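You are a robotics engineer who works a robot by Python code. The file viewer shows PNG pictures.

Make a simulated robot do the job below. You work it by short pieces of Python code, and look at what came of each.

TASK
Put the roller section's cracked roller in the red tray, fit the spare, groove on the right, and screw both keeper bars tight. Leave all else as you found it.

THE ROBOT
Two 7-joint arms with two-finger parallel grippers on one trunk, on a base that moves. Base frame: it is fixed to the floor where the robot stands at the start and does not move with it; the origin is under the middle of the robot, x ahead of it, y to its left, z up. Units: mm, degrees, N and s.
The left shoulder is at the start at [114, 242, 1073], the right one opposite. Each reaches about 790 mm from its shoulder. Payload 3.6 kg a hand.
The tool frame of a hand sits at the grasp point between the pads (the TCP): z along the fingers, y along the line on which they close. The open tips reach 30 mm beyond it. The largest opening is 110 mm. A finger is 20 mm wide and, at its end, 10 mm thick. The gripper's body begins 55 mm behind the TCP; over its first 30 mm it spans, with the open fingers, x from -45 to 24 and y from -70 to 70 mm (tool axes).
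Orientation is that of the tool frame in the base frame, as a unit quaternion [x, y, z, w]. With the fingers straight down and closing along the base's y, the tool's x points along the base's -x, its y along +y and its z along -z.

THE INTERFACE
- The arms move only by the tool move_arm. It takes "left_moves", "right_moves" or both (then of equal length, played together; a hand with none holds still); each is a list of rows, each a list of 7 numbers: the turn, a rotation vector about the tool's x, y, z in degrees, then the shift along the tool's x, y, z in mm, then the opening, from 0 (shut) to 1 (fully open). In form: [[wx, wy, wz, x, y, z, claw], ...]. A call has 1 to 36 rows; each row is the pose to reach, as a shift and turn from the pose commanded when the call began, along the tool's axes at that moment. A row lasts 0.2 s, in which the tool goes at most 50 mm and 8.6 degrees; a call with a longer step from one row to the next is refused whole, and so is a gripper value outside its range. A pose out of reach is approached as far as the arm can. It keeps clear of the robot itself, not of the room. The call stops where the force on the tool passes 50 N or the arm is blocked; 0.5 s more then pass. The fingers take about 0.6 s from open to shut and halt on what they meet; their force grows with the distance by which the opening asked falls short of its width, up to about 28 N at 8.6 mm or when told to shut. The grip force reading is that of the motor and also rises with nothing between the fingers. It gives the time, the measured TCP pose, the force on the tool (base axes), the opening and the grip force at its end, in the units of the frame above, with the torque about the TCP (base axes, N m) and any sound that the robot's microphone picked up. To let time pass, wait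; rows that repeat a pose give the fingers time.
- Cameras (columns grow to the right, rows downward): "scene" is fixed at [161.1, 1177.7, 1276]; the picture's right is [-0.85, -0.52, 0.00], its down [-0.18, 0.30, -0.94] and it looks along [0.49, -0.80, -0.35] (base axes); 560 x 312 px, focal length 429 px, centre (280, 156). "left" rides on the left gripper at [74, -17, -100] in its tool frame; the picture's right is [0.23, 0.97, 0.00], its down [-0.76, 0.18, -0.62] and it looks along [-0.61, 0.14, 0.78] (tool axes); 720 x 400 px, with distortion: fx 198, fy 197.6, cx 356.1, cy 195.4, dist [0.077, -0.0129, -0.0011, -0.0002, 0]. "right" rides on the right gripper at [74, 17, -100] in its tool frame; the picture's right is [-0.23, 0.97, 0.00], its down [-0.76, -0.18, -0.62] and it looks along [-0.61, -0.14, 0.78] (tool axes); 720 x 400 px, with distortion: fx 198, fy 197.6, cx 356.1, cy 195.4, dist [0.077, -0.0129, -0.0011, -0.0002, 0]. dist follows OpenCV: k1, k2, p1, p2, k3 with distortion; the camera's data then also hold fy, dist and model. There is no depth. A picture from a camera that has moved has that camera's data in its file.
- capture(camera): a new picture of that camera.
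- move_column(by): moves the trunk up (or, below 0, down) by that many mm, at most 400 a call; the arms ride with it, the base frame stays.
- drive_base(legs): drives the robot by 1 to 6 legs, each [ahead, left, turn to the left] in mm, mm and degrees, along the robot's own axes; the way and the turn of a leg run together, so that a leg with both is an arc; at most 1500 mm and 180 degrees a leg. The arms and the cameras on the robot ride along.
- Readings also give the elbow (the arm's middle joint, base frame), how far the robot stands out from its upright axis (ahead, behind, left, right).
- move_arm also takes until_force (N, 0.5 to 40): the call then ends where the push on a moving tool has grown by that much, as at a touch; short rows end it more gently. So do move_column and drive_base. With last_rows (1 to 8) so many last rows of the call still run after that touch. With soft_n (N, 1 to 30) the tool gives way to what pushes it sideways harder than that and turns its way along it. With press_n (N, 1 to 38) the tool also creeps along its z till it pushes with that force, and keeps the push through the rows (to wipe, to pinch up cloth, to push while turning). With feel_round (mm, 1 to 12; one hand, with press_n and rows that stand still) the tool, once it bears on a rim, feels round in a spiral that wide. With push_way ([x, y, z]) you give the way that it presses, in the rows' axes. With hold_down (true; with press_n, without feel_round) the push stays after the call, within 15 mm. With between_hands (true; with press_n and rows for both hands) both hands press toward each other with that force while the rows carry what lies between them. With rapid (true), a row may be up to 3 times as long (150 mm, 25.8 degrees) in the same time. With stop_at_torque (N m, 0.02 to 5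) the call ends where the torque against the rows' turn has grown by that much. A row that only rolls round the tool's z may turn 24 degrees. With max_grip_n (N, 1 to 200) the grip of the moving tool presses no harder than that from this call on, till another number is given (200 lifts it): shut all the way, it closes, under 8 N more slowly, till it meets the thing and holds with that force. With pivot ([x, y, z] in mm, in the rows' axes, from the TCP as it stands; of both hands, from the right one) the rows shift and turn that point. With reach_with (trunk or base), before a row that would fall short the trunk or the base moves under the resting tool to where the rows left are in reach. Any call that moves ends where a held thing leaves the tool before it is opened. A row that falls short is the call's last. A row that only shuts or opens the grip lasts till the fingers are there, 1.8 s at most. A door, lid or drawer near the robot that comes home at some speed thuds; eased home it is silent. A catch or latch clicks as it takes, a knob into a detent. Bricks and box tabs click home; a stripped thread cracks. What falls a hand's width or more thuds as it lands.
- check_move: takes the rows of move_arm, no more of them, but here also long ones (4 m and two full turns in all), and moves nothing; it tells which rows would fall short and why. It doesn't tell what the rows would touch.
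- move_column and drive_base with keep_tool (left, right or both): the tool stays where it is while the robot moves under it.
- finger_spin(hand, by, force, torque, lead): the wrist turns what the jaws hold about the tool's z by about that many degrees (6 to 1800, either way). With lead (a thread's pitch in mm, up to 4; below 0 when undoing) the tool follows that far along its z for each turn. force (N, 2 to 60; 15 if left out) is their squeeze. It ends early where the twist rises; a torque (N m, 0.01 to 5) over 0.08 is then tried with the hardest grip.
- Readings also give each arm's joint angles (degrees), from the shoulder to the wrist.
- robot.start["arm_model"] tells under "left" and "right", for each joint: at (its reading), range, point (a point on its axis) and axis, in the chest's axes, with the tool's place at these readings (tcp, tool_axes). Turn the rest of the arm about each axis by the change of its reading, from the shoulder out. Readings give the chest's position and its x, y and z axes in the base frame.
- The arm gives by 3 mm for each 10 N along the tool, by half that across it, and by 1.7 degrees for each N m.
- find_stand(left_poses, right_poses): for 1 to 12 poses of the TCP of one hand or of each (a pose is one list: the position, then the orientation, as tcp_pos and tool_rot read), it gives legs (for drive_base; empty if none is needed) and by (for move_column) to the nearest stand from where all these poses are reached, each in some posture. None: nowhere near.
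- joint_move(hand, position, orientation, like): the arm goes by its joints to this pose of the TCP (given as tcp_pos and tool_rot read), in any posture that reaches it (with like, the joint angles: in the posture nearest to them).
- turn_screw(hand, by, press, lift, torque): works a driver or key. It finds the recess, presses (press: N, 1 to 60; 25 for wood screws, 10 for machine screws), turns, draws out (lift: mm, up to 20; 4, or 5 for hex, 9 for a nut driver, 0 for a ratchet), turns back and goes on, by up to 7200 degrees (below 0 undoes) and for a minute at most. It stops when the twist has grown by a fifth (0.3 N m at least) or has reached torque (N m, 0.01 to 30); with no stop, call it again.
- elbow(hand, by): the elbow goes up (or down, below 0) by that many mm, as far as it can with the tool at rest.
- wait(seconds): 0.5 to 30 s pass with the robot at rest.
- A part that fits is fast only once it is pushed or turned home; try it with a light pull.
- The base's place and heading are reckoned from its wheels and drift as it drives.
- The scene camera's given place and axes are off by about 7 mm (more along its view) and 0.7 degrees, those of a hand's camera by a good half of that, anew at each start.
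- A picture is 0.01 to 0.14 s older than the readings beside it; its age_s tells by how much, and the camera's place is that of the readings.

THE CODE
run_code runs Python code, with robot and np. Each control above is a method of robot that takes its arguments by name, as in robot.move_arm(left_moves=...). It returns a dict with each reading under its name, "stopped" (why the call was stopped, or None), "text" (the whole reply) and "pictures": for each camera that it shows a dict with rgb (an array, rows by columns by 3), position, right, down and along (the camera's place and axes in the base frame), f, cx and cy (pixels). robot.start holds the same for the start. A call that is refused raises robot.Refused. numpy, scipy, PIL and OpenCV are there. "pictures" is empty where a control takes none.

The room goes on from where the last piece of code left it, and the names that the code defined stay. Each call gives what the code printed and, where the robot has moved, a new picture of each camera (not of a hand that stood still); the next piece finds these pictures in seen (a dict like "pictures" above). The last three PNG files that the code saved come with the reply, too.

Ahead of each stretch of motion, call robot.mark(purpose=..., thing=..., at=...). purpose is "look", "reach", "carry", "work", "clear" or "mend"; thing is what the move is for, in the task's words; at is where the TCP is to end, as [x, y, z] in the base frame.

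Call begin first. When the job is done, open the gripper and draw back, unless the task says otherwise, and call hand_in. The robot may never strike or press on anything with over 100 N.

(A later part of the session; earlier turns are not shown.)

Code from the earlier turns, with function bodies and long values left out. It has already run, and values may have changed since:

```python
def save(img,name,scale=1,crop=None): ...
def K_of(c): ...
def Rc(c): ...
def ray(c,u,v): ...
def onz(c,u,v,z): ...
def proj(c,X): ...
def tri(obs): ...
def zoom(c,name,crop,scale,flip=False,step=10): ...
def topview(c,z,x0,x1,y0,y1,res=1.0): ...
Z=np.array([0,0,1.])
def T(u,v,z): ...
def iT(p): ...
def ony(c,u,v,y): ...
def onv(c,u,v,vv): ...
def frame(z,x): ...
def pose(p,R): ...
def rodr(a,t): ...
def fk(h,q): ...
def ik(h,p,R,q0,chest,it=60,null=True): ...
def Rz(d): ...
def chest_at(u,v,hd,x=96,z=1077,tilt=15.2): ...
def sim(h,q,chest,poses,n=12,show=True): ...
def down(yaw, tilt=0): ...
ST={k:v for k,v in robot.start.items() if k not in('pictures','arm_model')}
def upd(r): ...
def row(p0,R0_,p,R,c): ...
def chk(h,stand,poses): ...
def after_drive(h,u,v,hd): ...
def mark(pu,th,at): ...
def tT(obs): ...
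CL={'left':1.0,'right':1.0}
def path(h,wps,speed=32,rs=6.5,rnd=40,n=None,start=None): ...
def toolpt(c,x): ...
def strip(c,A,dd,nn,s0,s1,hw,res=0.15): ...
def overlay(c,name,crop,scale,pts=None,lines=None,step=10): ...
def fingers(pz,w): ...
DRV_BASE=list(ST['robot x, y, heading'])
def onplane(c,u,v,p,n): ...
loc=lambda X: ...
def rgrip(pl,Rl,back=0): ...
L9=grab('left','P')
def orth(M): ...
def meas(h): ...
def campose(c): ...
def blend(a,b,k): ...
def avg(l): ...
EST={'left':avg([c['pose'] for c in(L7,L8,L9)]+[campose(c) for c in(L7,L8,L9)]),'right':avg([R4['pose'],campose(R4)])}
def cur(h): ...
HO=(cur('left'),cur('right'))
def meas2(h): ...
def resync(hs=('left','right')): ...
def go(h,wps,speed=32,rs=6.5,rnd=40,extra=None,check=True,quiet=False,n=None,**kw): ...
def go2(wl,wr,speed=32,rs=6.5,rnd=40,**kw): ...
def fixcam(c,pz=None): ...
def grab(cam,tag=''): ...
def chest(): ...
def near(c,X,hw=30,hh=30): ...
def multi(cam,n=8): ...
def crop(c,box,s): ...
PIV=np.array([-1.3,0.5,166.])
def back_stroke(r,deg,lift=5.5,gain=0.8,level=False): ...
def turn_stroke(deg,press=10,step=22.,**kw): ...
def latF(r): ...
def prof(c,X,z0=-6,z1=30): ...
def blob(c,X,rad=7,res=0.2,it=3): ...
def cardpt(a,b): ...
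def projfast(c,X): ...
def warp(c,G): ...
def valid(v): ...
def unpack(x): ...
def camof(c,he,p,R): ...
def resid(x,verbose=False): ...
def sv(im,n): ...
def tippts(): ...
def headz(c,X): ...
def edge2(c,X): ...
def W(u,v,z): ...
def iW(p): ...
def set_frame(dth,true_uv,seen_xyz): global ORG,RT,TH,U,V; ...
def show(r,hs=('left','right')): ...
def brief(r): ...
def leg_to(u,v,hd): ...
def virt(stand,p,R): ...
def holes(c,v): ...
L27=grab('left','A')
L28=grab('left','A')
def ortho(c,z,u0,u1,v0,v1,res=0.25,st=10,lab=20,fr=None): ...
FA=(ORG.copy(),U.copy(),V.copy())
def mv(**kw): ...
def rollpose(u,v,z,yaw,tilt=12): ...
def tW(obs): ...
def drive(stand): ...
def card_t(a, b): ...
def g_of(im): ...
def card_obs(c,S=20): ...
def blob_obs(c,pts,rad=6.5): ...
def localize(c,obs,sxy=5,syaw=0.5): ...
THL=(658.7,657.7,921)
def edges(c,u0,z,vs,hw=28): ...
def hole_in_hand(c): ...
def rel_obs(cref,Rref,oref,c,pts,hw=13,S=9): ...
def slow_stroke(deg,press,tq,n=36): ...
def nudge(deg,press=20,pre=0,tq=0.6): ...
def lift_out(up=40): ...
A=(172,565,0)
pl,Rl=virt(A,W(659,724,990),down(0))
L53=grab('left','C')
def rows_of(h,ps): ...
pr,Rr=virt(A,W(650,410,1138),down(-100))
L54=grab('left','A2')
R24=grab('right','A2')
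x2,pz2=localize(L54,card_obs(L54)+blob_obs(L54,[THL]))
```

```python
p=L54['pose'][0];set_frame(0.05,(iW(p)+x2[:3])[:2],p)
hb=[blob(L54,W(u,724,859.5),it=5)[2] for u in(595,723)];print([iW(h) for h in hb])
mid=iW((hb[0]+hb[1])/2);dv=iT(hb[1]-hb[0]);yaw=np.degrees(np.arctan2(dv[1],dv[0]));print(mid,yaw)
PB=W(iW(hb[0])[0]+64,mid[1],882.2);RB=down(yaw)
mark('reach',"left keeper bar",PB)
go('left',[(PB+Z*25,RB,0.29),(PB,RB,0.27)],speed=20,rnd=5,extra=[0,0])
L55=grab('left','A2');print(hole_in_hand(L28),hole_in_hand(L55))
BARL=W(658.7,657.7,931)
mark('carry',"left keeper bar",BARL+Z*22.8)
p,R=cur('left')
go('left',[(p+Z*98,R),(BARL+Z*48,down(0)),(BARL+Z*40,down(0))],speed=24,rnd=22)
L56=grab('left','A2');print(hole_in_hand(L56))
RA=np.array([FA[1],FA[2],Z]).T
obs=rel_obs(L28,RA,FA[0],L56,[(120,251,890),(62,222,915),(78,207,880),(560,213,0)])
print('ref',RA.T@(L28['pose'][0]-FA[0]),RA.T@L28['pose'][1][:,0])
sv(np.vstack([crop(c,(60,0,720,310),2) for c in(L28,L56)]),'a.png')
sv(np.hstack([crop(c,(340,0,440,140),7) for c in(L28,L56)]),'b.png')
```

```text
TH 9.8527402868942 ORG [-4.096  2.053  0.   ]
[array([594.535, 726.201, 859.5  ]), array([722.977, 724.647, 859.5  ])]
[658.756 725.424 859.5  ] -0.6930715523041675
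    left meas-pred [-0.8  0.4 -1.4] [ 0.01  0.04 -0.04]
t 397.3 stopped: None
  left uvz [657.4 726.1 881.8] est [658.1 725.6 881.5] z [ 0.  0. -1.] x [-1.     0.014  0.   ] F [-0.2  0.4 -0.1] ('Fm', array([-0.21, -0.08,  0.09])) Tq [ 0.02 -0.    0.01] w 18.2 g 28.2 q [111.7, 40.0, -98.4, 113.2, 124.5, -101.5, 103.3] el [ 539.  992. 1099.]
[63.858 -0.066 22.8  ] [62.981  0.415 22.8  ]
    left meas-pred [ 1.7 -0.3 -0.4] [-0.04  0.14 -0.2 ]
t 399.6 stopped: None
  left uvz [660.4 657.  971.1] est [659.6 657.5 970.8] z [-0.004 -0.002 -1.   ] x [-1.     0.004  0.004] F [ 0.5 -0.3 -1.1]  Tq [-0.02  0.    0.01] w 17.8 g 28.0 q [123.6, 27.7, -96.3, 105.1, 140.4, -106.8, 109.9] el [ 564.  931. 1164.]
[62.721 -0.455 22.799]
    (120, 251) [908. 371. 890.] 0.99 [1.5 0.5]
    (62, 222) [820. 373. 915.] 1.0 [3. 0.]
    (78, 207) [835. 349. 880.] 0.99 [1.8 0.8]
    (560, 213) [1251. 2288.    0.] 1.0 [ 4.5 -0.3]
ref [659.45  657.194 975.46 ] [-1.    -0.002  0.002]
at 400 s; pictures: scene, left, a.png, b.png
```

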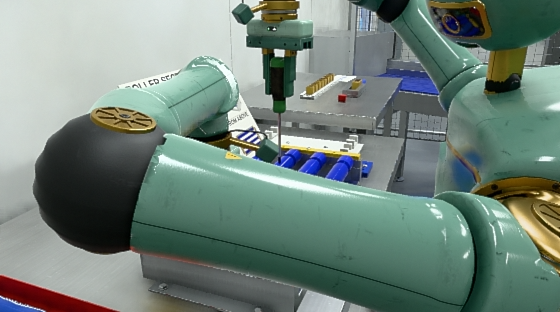

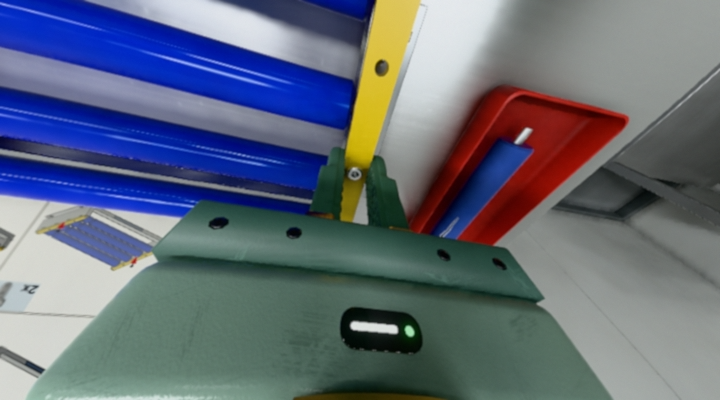

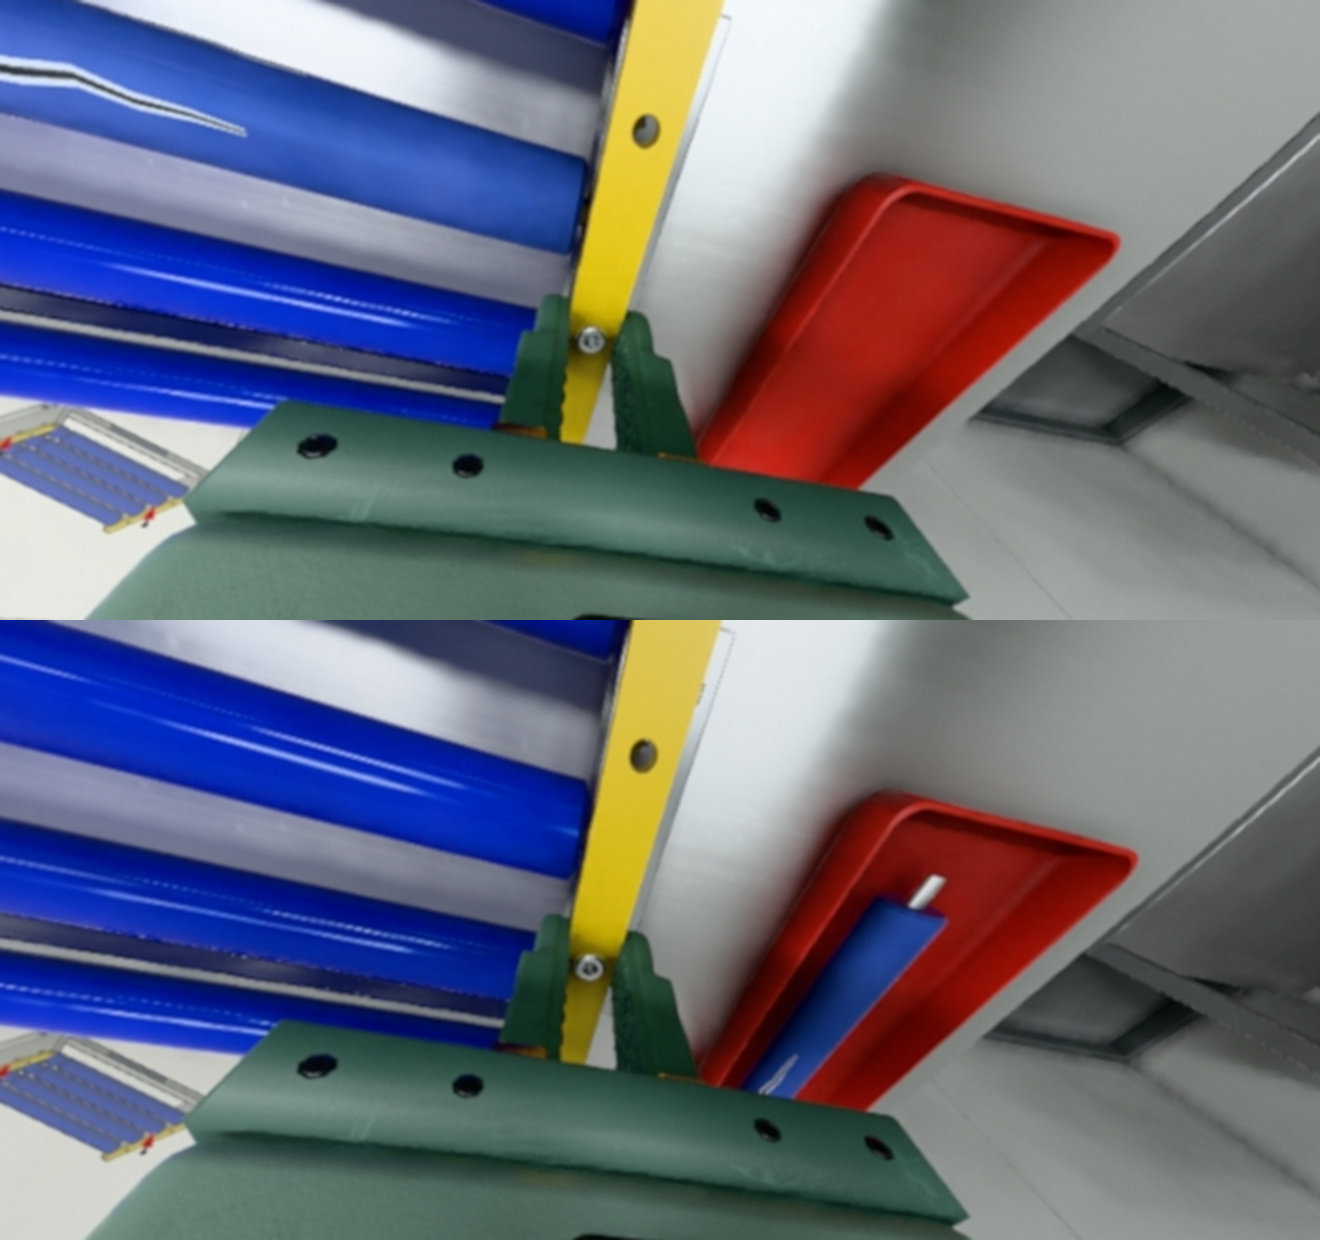

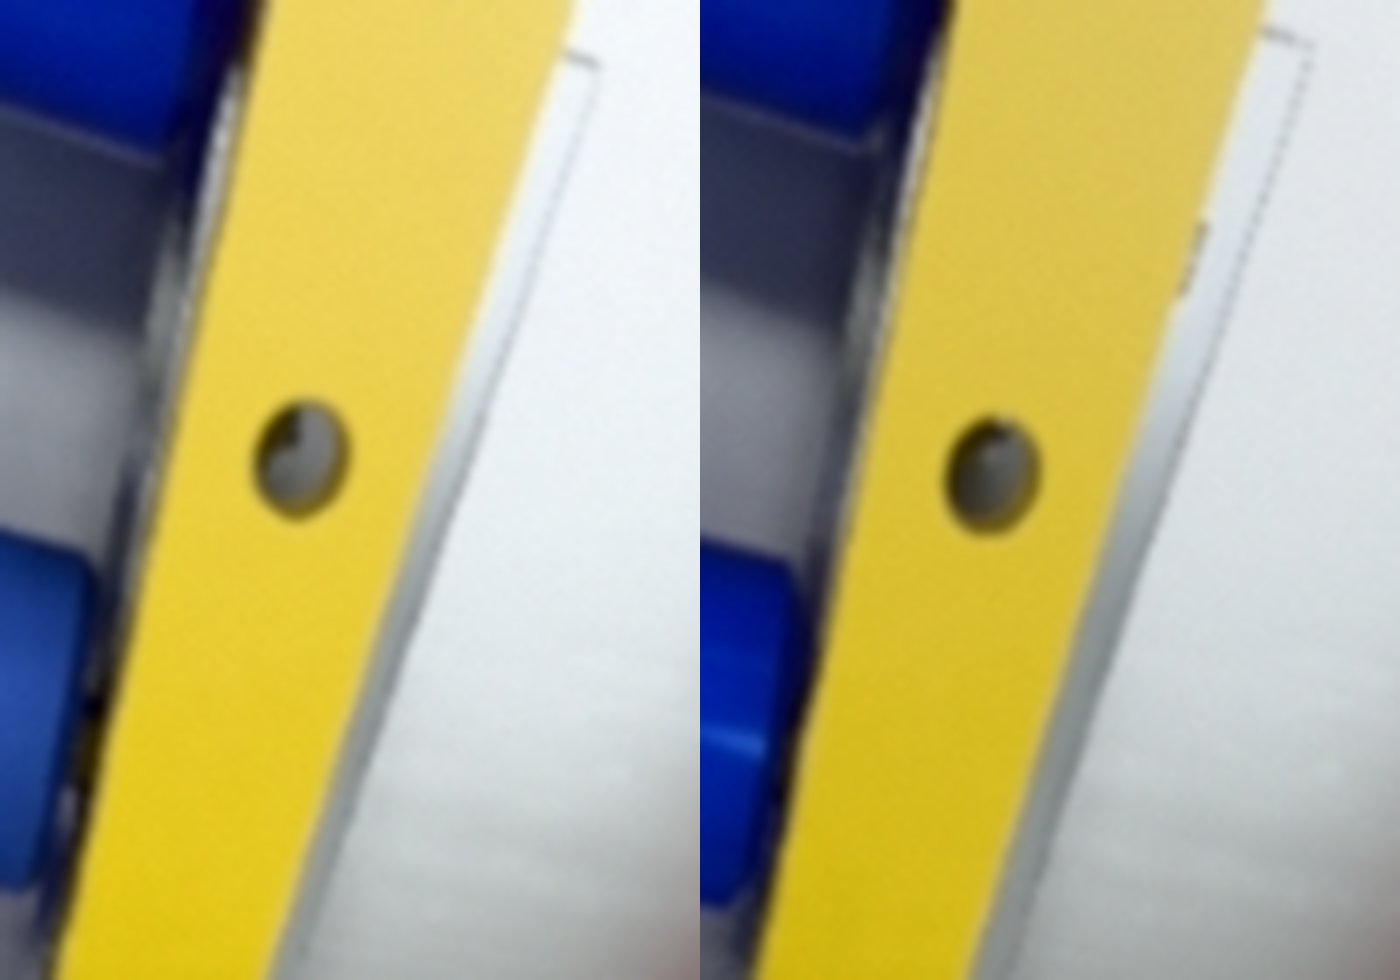

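```python
obs=rel_obs(L28,RA,FA[0],L56,[(120,251,890),(62,222,915),(78,207,880),(560,213,0),(612,123,887),(505,94,885)])+rel_obs(L28,RA,FA[0],L56,[(358,18,915),(425,12,853)],hw=5,S=5)
obs=[o for i,o in enumerate(obs)]
x,pz=localize(L56,obs,1.2,0.3)
print(iW(pz[0]),iT(pz[1][:,0]),iT(pz[1][:,2]))
hl=hole_in_hand(L56);print('near hole',iW(pz[0]+pz[1]@hl),'ref',RA.T@(L28['pose'][0]+L28['pose'][1]@hole_in_hand(L28)-FA[0]))
sv(np.hstack([crop(c,(325,140,385,230),8) for c in(L28,L55,L56)]),'b.png')
```

```text
(120, 251) [908. 371. 890.] 0.99 [1.5 0.5]
    (62, 222) [820. 373. 915.] 1.0 [3. 0.]
    (78, 207) [835. 349. 880.] 0.99 [1.8 0.8]
    (560, 213) [1251. 2288.    0.] 1.0 [ 4.5 -0.3]
    (612, 123) [601. 884. 887.] 1.0 [ 2.8 -1.8]
    (505, 94) [598. 776. 885.] 0.99 [ 1.3 -1.3]
    (358, 18) [580. 640. 915.] 0.98 [ 0.3 -1.3]
    (425, 12) [562. 693. 853.] 0.89 [ 0.5 -1.5]
  n 8 corr [ 0.65 -0.24 -0.14 -0.11  0.04 -0.28] sd [0.15 0.2  0.22 0.05 0.07 0.04] rms 0.65
[660.219 657.302 970.673] [-1.     0.007  0.002] [-0.002 -0.002 -1.   ]
near hole [597.454 657.214 947.991] ref [595.548 656.975 952.782]
at 400 s; pictures: b.png
```

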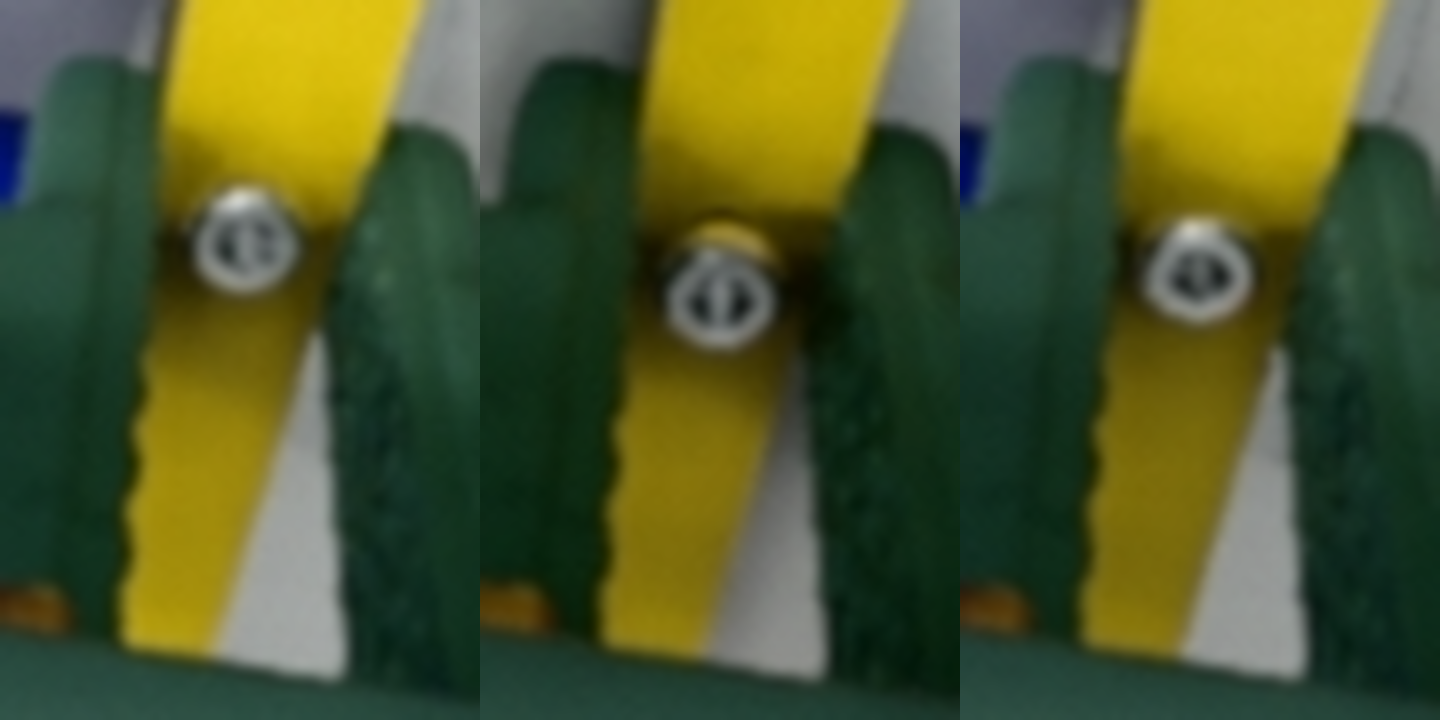

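```python
EST['left']=pz
tg=pz[0]+T(-2.1,0.3,0);tg[2]=953.3
r=go('left',[(tg+Z*14.5,down(0)),(tg-Z*4,down(0))],speed=2.5,rnd=1,until_force=6)
L57=grab('left','A2')
sv(np.hstack([crop(c,(300,0,440,230),5) for c in(L27,L57)]),'a.png')
```

```text
t 402.8 stopped: stopped in row 11 (left hand): the force on the tool changed by as much as was asked; the commanded pose now lies on the row's line, as far along as the tool got
  left uvz [656.8 657.9 952.3] est [657.1 658.8 952.4] z [ 0.002  0.002 -1.   ] x [-1.    -0.004 -0.002] F [-0.9 -0.3  0.3]  Tq [ 0.   -0.04 -0.02] w 17.8 g 28.4 q [121.7, 27.9, -97.1, 106.7, 137.0, -104.9, 110.6] el [ 565.  931. 1155.]
at 403 s; pictures: scene, left, a.png
```

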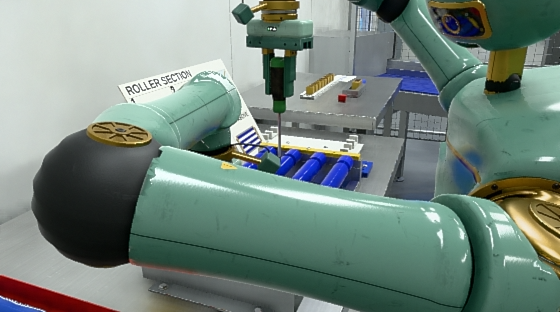

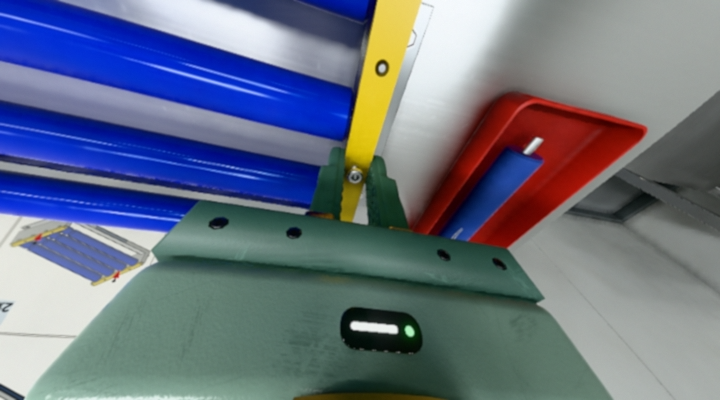

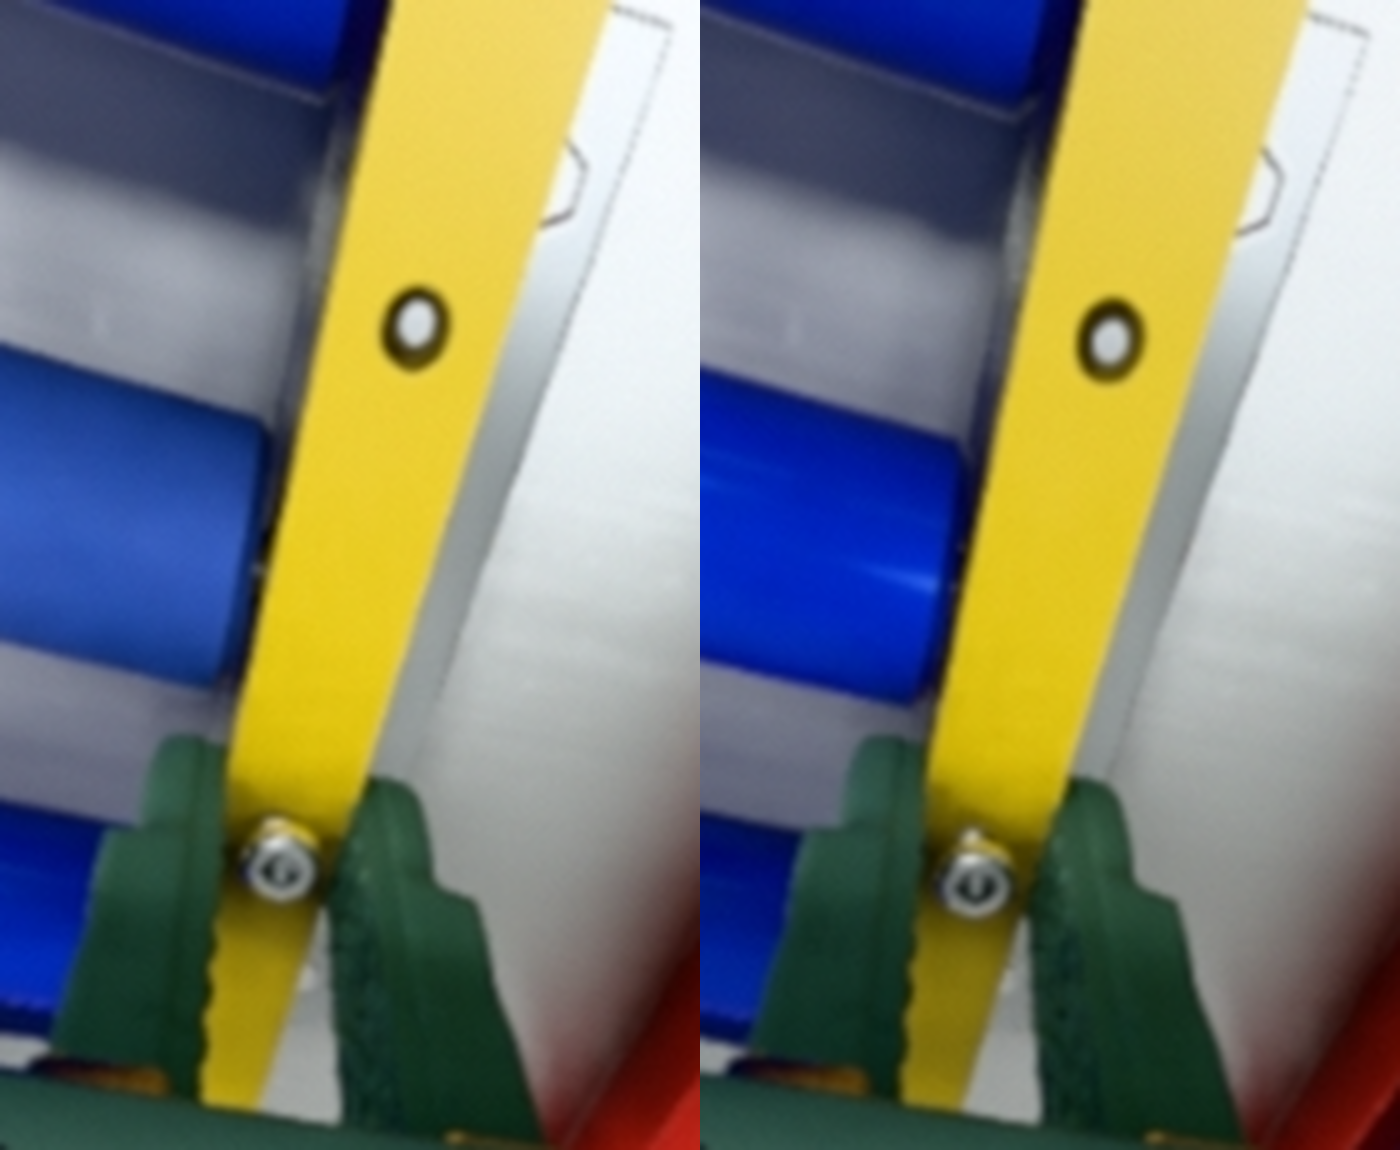

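```python
p,R=cur('left');CL['left']=0.30
mark('clear',"left keeper bar",W(665,851,980))
ps=[(p,R,0.30)]+path('left',[(p+Z*50,R,0.30),(W(660,715,997),R,0.3)],rnd=20)
r=mv(left_moves=rows_of('left',ps));show(r,('left',))
Rr=down(-8);tg=BARL+Z*22-Rr@PIV
mark('carry',"screwdriver to the left keeper bar's screw",tg)
go2([(W(665,851,980),down(0))],[(W(655,560,1138),down(-35)),(tg+Z*14,Rr),(tg,Rr)],rnd=25)
L58=grab('left','A2');R25=grab('right','A2')
print(holes(L58,657.7),holes(R25,657.7),iW(tippts()[1]))
overlay(L58,'a.png',near(L58,BARL+Z*15,40,40),12,pts=np.vstack([tippts(),BARL+Z*9]),step=5)
overlay(R25,'b.png',near(R25,BARL,25,25),18,pts=np.vstack([tippts(),BARL+Z*9]),step=5)
```

```text
left meas-pred [-0.8 -1.2 -0.5] [-0.14  0.01 -0.14]
t 404.6 stopped: None
  left uvz [658.8 714.  996.8] est [659.6 714.4 996.7] z [ 0.002 -0.    -1.   ] x [-1.    -0.002 -0.002] F [-0.7 -1.1  0.1]  Tq [0.01 0.01 0.03] w 32.5 g 0.1 q [127.9, 36.8, -97.1, 108.2, 144.8, -110.5, 106.2] el [ 536.  974. 1174.]
    left meas-pred [-0.4  1.2 -0.9] [ 0.12 -0.13  0.31]
    right meas-pred [ 0.1  1.3 -0.6] [ 0.03 -0.11  0.01]
t 408.2 stopped: None
  left uvz [664.1 851.8 978.8] est [664.8 851.6 979.6] z [ 0.002 -0.    -1.   ] x [-1.    -0.004 -0.002] F [0.7 0.1 0.4]  Tq [-0.02  0.01  0.  ] w 32.5 g 0.0 q [126.1, 57.8, -98.3, 110.5, 142.6, -116.8, 91.7] el [ 466. 1062. 1137.]
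  right uvz [ 658.   659.2 1118.5] est [ 657.4  658.  1118.7] z [ 0.002 -0.    -1.   ] x [-0.99   0.14  -0.002] F [ 0.2  0.5 -0.1]  Tq [0.01 0.03 0.02] w 29.0 g 27.9 q [143.8, -8.4, -100.2, 60.5, -89.1, 118.1, -144.1] el [ 530.  402. 1258.]
[None, array([721. , 658.5, 931. ])] [array([592.8, 658. , 931. ]), array([723.4, 647.4, 931. ])] [658.917 658.395 952.677]
at 408 s; pictures: scene, right, left, a.png, b.png
```

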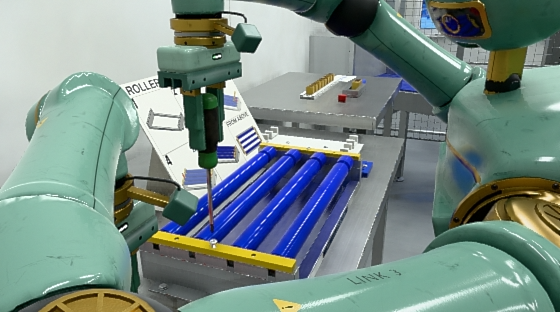

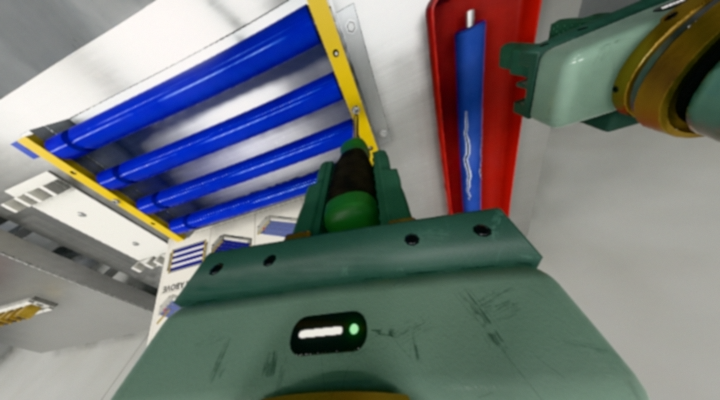

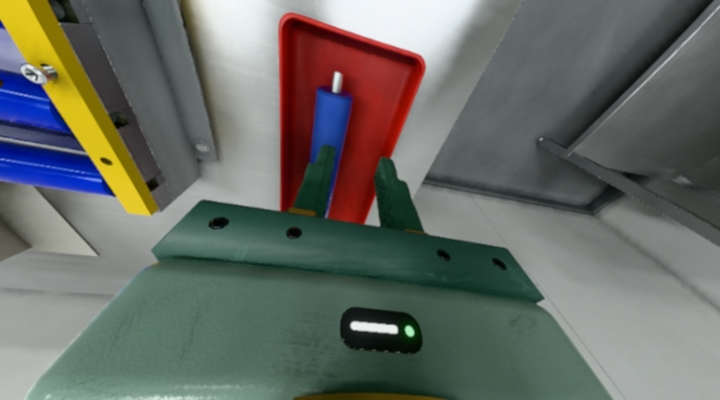

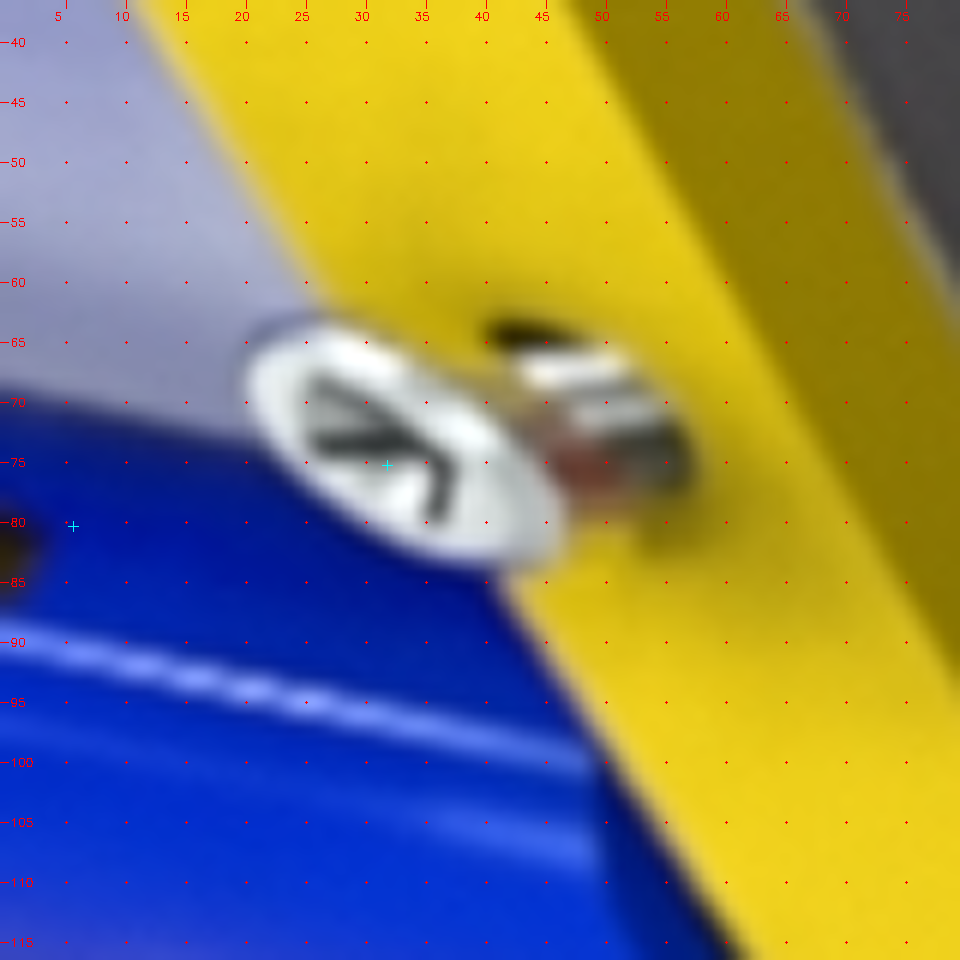

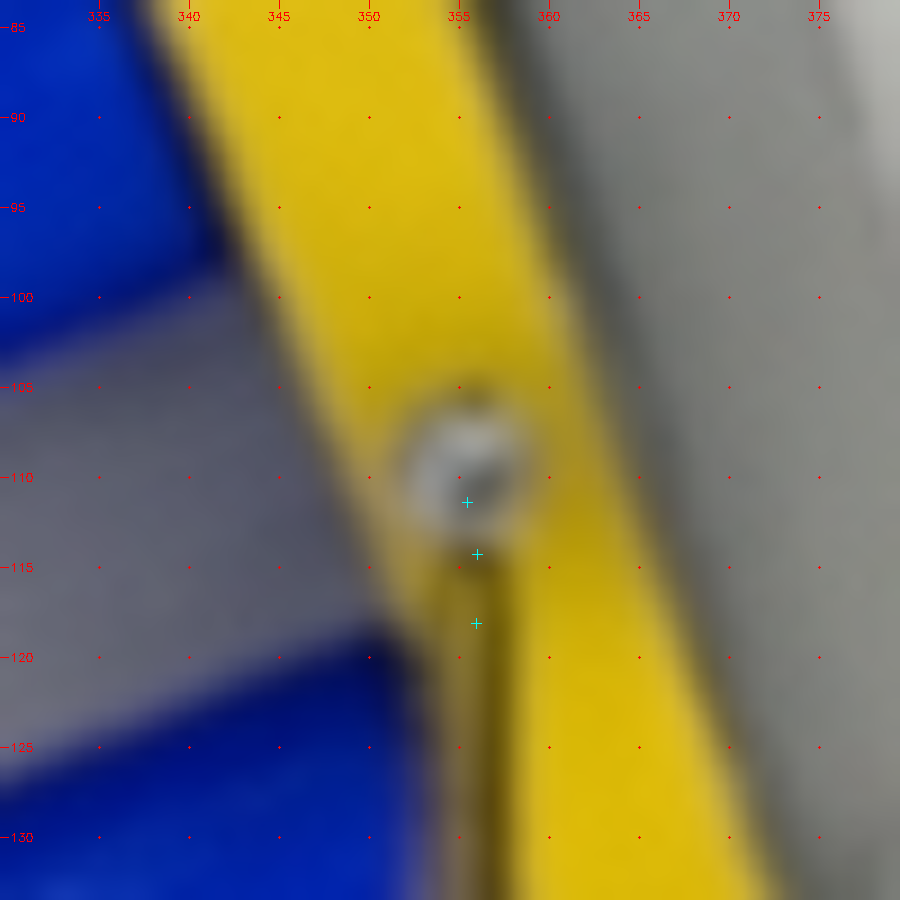

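```python
print(iW(onz(R25,355.5,109.9,939.5)))
tg=W(656.9,658.2,941.5)-Rr@PIV
mark('work',"left keeper bar's screw",tg-Z*9)
go('right',[(tg+Z*5,Rr),(tg,Rr)],speed=7,rnd=3)
L59=grab('left','A2');R26=grab('right','A2')
a=[0,0,0]+list(np.arange(8,100,8.))+list(np.linspace(110,280,9))
r=mv(right_moves=[[0,0,float(x),0,0,2.0,0] for x in a],pivot=list(PIV),press_n=7,stop_at_torque=0.25);brief(r)
ims=[L59,grab('left','A2')]
if not r['stopped'] and (meas2('right')[0][2]-166)<938.3:
    r=back_stroke(r,-270,gain=0.5);brief(r)
    r=turn_stroke(270,press=9,stop_at_torque=0.25);brief(r);ims.append(grab('left','A2'))
sv(np.hstack([crop(c,(0,45,70,105),7) for c in ims]),'a.png')
```

```text
[657.119 658.39  939.5  ]
    right meas-pred [-0.1 -0.8  0.7] [-0.   -0.15 -0.06]
t 409.0 stopped: None
  right uvz [ 655.7  656.8 1108.5] est [ 655.5  657.5 1107.8] z [ 0.002 -0.    -1.   ] x [-0.99   0.141 -0.002] F [ 0.6 -0.4 -1.2]  Tq [ 0.04 -0.03 -0.01] w 29.0 g 28.2 q [142.8, -7.4, -99.6, 63.5, -89.3, 116.1, -141.3] el [ 533.  398. 1256.]
414.3 None tip [658.4 659.2 935.6] z [ 0.002  0.005 -1.   ] f(uvz) [0.6 0.5 5.8] Mz -0.05 q7 139.3 w 29.0 []
417.7 None tip [658.7 657.7 936.5] z [ 0.006  0.001 -1.   ] f(uvz) [ 1.2 -0.1  1. ] Mz -0.01 q7 -130.3 w 29.0 []
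421.2 None tip [657.8 658.4 934. ] z [-0.004  0.002 -1.   ] f(uvz) [0.4 0.1 8.9] Mz -0.02 q7 138.9 w 29.0 []
at 421 s; pictures: scene, right, a.png
```

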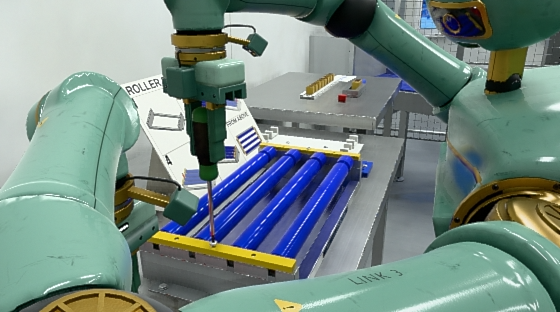

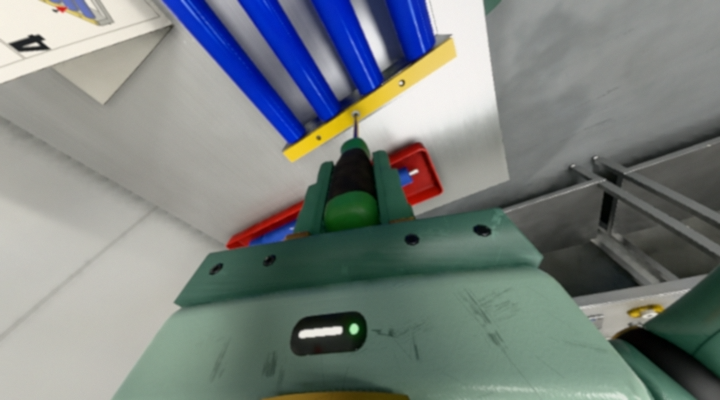

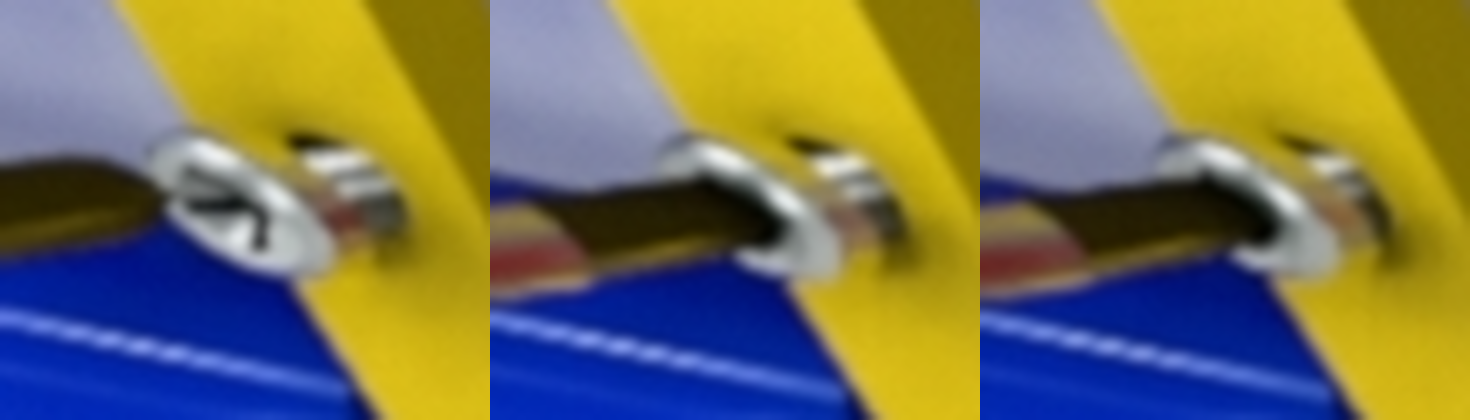

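```python
ims=ims[-1:]
for i in range(6):
    r=back_stroke(r,-270,gain=0.5);brief(r)
    r=turn_stroke(270,press=10,stop_at_torque=0.2) if i<3 else slow_stroke(270,14,0.2)
    brief(r);ims.append(grab('left','A2'))
    if r['stopped']: break
sv(np.hstack([crop(c,(15,50,70,95),5) for c in ims]),'a.png')
```

```text
424.5 None tip [658.1 658.6 935. ] z [ 0.003 -0.004 -1.   ] f(uvz) [0.9 0.  0.1] Mz -0.01 q7 -130.5 w 29.0 []
428.0 None tip [658.9 658.  934.3] z [ 0.005 -0.007 -1.   ] f(uvz) [ 0.6 -0.7  8.3] Mz 0.0 q7 139.2 w 29.0 []
431.3 None tip [658.7 658.2 933.8] z [ 0.004 -0.    -1.   ] f(uvz) [ 0.7 -0.   1.9] Mz 0.01 q7 -130.2 w 29.0 []
434.8 None tip [657.5 658.2 932.7] z [ 0.004  0.002 -1.   ] f(uvz) [0.2 0.  8.4] Mz -0.03 q7 139.8 w 29.0 []
438.2 None tip [658.4 658.8 933.2] z [-0.003  0.002 -1.   ] f(uvz) [0.5 0.  3.2] Mz -0.04 q7 -130.5 w 29.0 []
441.7 None tip [658.3 657.9 932.6] z [ 0.001 -0.002 -1.   ] f(uvz) [ 0.2 -0.2 11.4] Mz 0.04 q7 139.3 w 29.0 []
445.2 None tip [658.8 658.3 933.3] z [-0.002  0.002 -1.   ] f(uvz) [0.3 0.1 1.3] Mz -0.06 q7 -130.6 w 29.0 []
452.8 None tip [657.5 658.4 932. ] z [ 0.003 -0.    -1.   ] f(uvz) [ 0.8 -0.2 13.6] Mz 0.01 q7 139.8 w 29.0 []
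456.2 None tip [659.  658.9 932.2] z [ 0.003  0.008 -1.   ] f(uvz) [0.5 0.8 1.8] Mz -0.04 q7 -129.4 w 29.0 []
461.9 stopped in row 25 (right hand): the torque grew by the amount asked; the commanded pose is now the measured one tip [657.9 658.4 931.7] z [ 0.004 -0.002 -1.   ] f(uvz) [-0.3 -0.4  1. ] Mz -0.04 q7 50.3 w 29.0 []
at 462 s; pictures: scene, right, a.png
```

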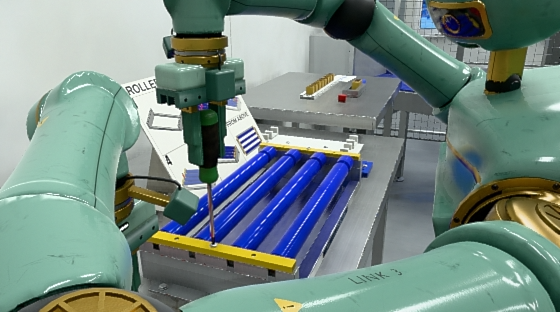

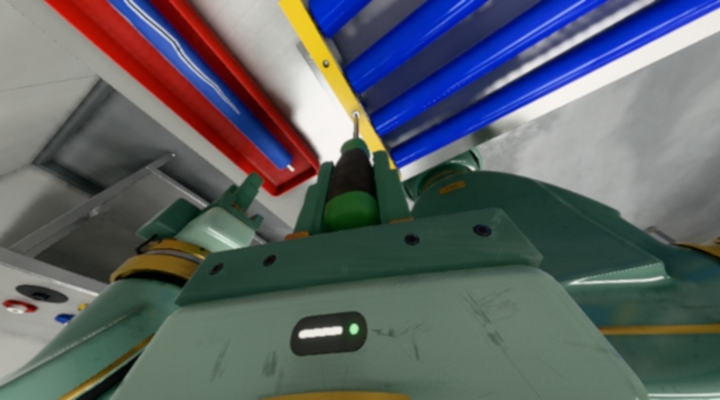

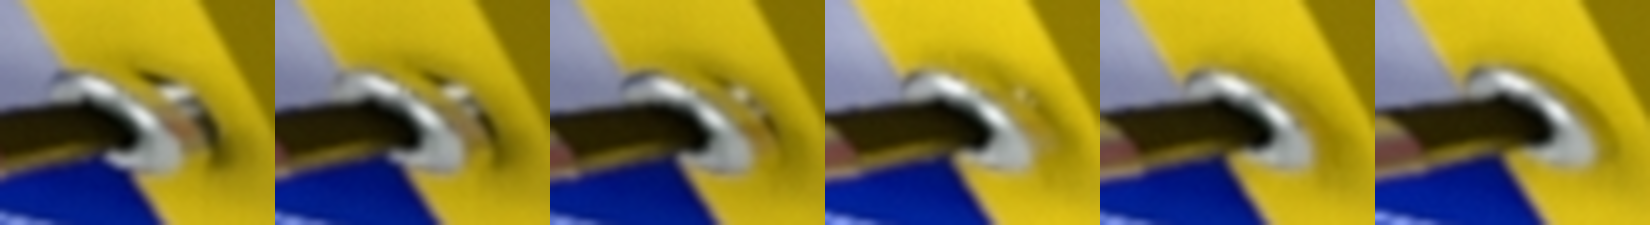

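```python
a=[0]*4+list(np.linspace(0,48,17)[1:])
r=mv(right_moves=[[0,0,float(x),0,0,0,0] for x in a],pivot=list(PIV),press_n=24,stop_at_torque=0.95);brief(r)
ims.append(grab('left','A2'));R27=grab('right','A2');show(r,('right',))
sv(np.hstack([crop(c,(15,50,70,95),8) for c in ims[-2:]]+[crop(c,(315,110,405,230),3) for c in(R26,R27)]),'a.png')
```

```text
467.9 None tip [658.2 659.  931. ] z [ 0.008  0.006 -1.   ] f(uvz) [ 0.  -0.6 25.6] Mz -0.79 q7 97.1 w 29.0 []
t 467.9 stopped: None
  right uvz [ 657.9  656.5 1097.3] est [ 657.9  657.1 1097. ] z [ 0.008  0.007 -1.   ] x [ 0.422 -0.907 -0.003] F [-0.1 -0.3 25.6]  Tq [-0.05 -0.02  0.79] w 29.0 g 28.2 q [142.6, -7.2, -101.7, 64.8, -86.8, 112.5, 97.1] el [ 534.  392. 1254.]
at 468 s; pictures: scene, right, a.png
```

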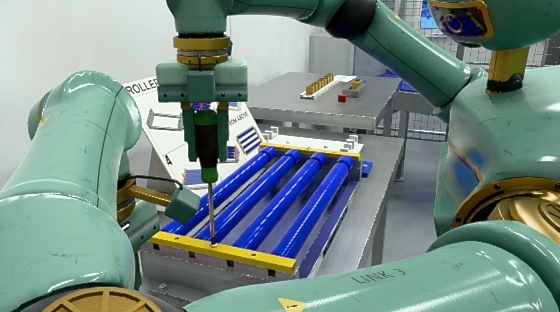

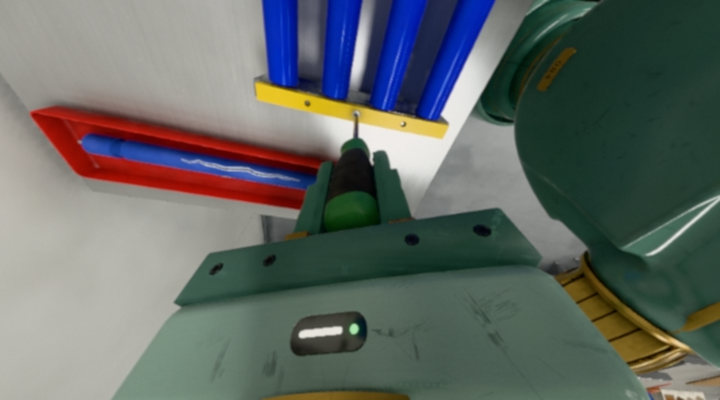

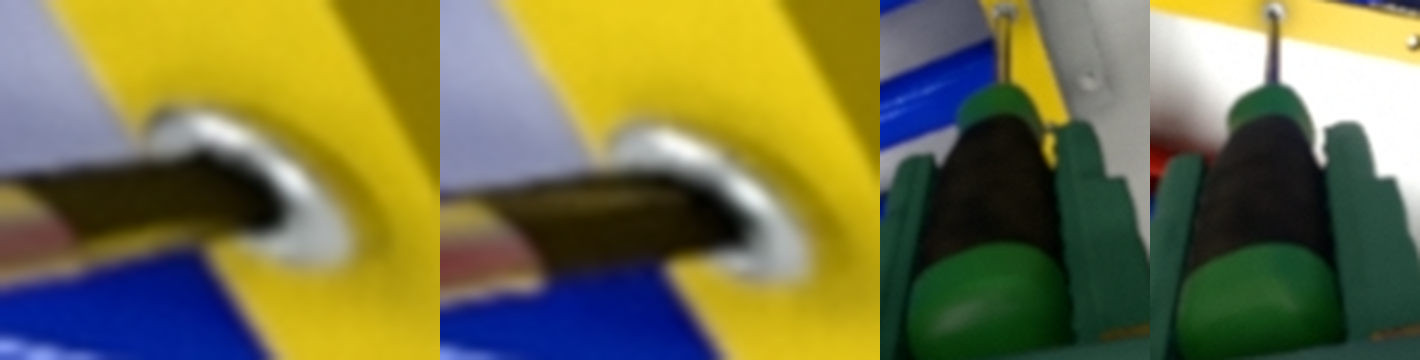

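```python
def fromP(p,R):
    x,y,h=ST['robot x, y, heading'];M=Rz(h-DRV_BASE[2]);return np.array([x,y,0])+M@(p-np.array([DRV_BASE[0],DRV_BASE[1],0])),M@R
hr=fromP(*HO[1])
mark('clear',"left keeper bar's screw",cur('right')[0]+Z*40)
lift_out()
L60=grab('left','A2');R28=grab('right','A2');sv(crop(L60,(0,0,230,230),4),'a.png')
hl=fromP(*HO[0]);pre=(hl[0]-150*hl[1][:,2]-Z*40,hl[1])
mark('carry',"screwdriver",hr[0])
p=cur('right')[0]
go2([(W(665,830,1040),down(-45,25),0.45),(pre[0],pre[1],0.45)],[(p*0.6+hr[0]*0.4+Z*5,down(-135)),(p*0.3+hr[0]*0.7+Z*8,down(-45)),hr],rs=7.9)
L61=grab('left','A2');R29=grab('right','A2')
```

```text
t 470.0 stopped: None
  right uvz [ 659.4  654.8 1133.2] est [ 659.6  655.7 1134.4] z [ 0.004 -0.001 -1.   ] x [ 0.422 -0.907  0.003] F [ 0.4 -0.4 -1. ]  Tq [ 0.02 -0.   -0.03] w 29.0 g 27.9 q [146.5, -9.9, -103.2, 56.6, -86.3, 119.9, 88.6] el [ 518.  410. 1270.]
    left meas-pred [-1.3  0.3 -0.1] [0.18 0.19 0.06]
    right meas-pred [ 0.6  1.4 -0.9] [-0.16 -0.28  0.13]
t 478.1 stopped: None
  left uvz [ 654.3  758.8 1138.5] est [ 655.6  758.6 1139.4] z [ 0.004 -0.847 -0.531] x [-0.01   0.531 -0.847] F [0.1 0.9 0.2]  Tq [0.01 0.03 0.01] w 48.0 g 0.0 q [106.8, 61.4, -60.4, 103.7, 163.7, -89.5, -12.6] el [ 459. 1076. 1094.]
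  right uvz [ 657.   578.4 1119.9] est [ 655.9  577.9 1119. ] z [-0.006  0.761 -0.649] x [-1.    -0.01  -0.002] F [ 0.9 -0.2 -0.2]  Tq [-0.03 -0.01  0.03] w 29.0 g 27.8 q [116.5, 32.9, -73.0, 103.4, -81.3, 73.0, -127.2] el [ 559.  181. 1136.]
at 478 s; pictures: scene, right, left, a.png
```

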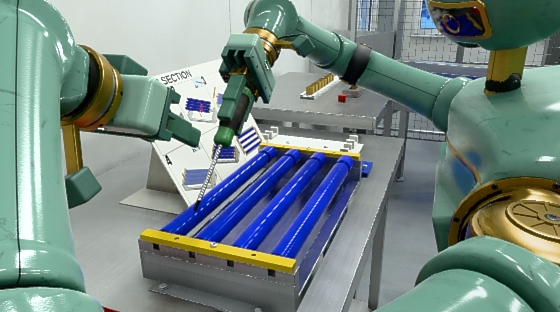

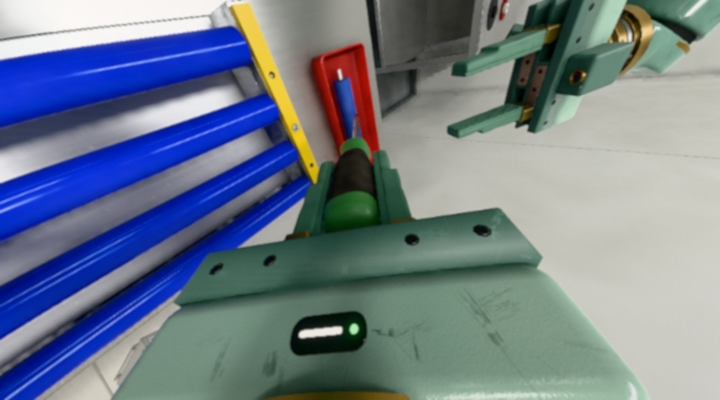

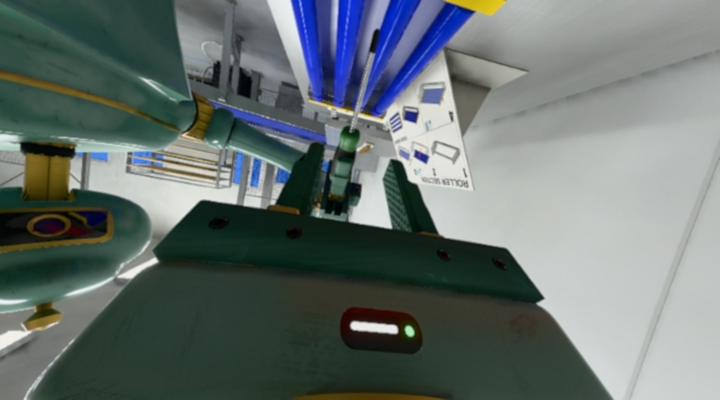

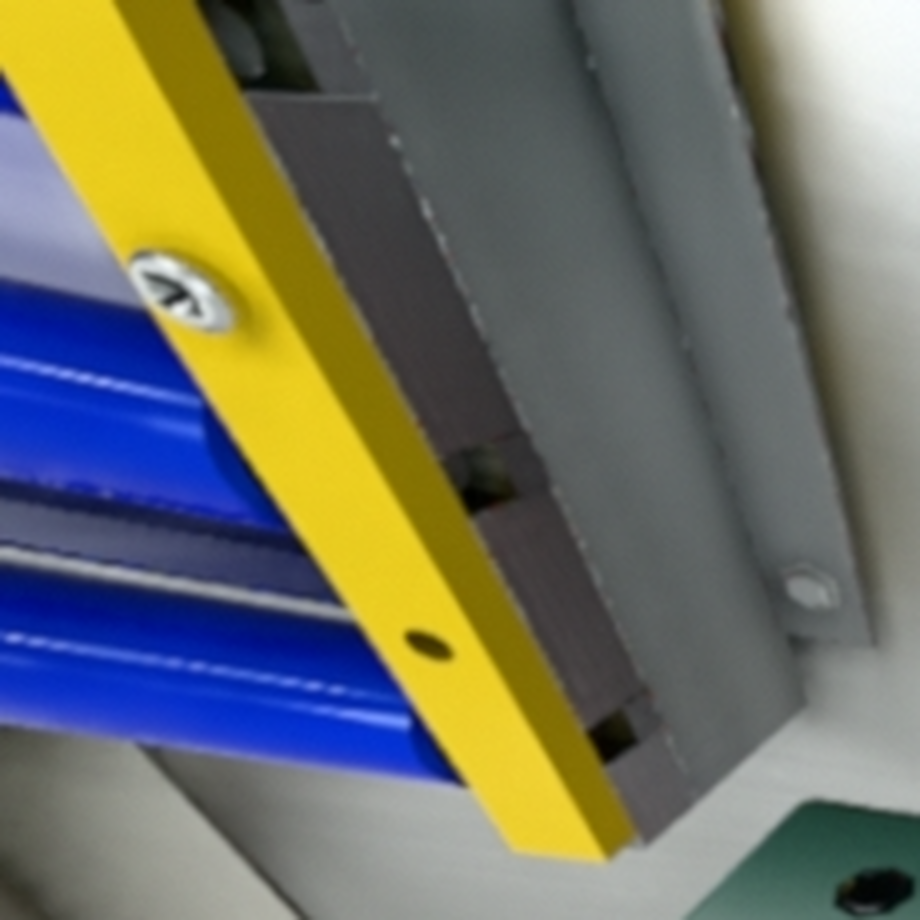

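```python
pr,Rr=cur('right');M=Rr@HO[1][1].T
hl=(pr+M@(HO[0][0]-HO[1][0]),M@HO[0][1])
mark('reach',"screwdriver",hl[0])
go('left',[(hl[0]-55*hl[1][:,2],hl[1],0.45),(hl[0],hl[1],0.40)],speed=24,rnd=20)
L62=grab('left','A2')
sv(np.hstack([crop(c,(290,100,430,230),5) for c in(L9,L62)]),'a.png')
```

```text
left meas-pred [ 1.1 -0.4 -0.6] [-0.26 -0.06 -0.12]
t 480.1 stopped: None
  left uvz [ 658.   631.4 1099.3] est [ 657.8  631.5 1099.5] z [ 0.005 -0.853 -0.522] x [-0.004  0.522 -0.853] F [-1.   0.4 -1.3]  Tq [ 0.02 -0.05  0.03] w 43.7 g 0.1 q [104.4, 46.9, -65.2, 110.7, 141.7, -69.3, -7.0] el [ 519. 1021. 1085.]
at 480 s; pictures: scene, left, a.png
```

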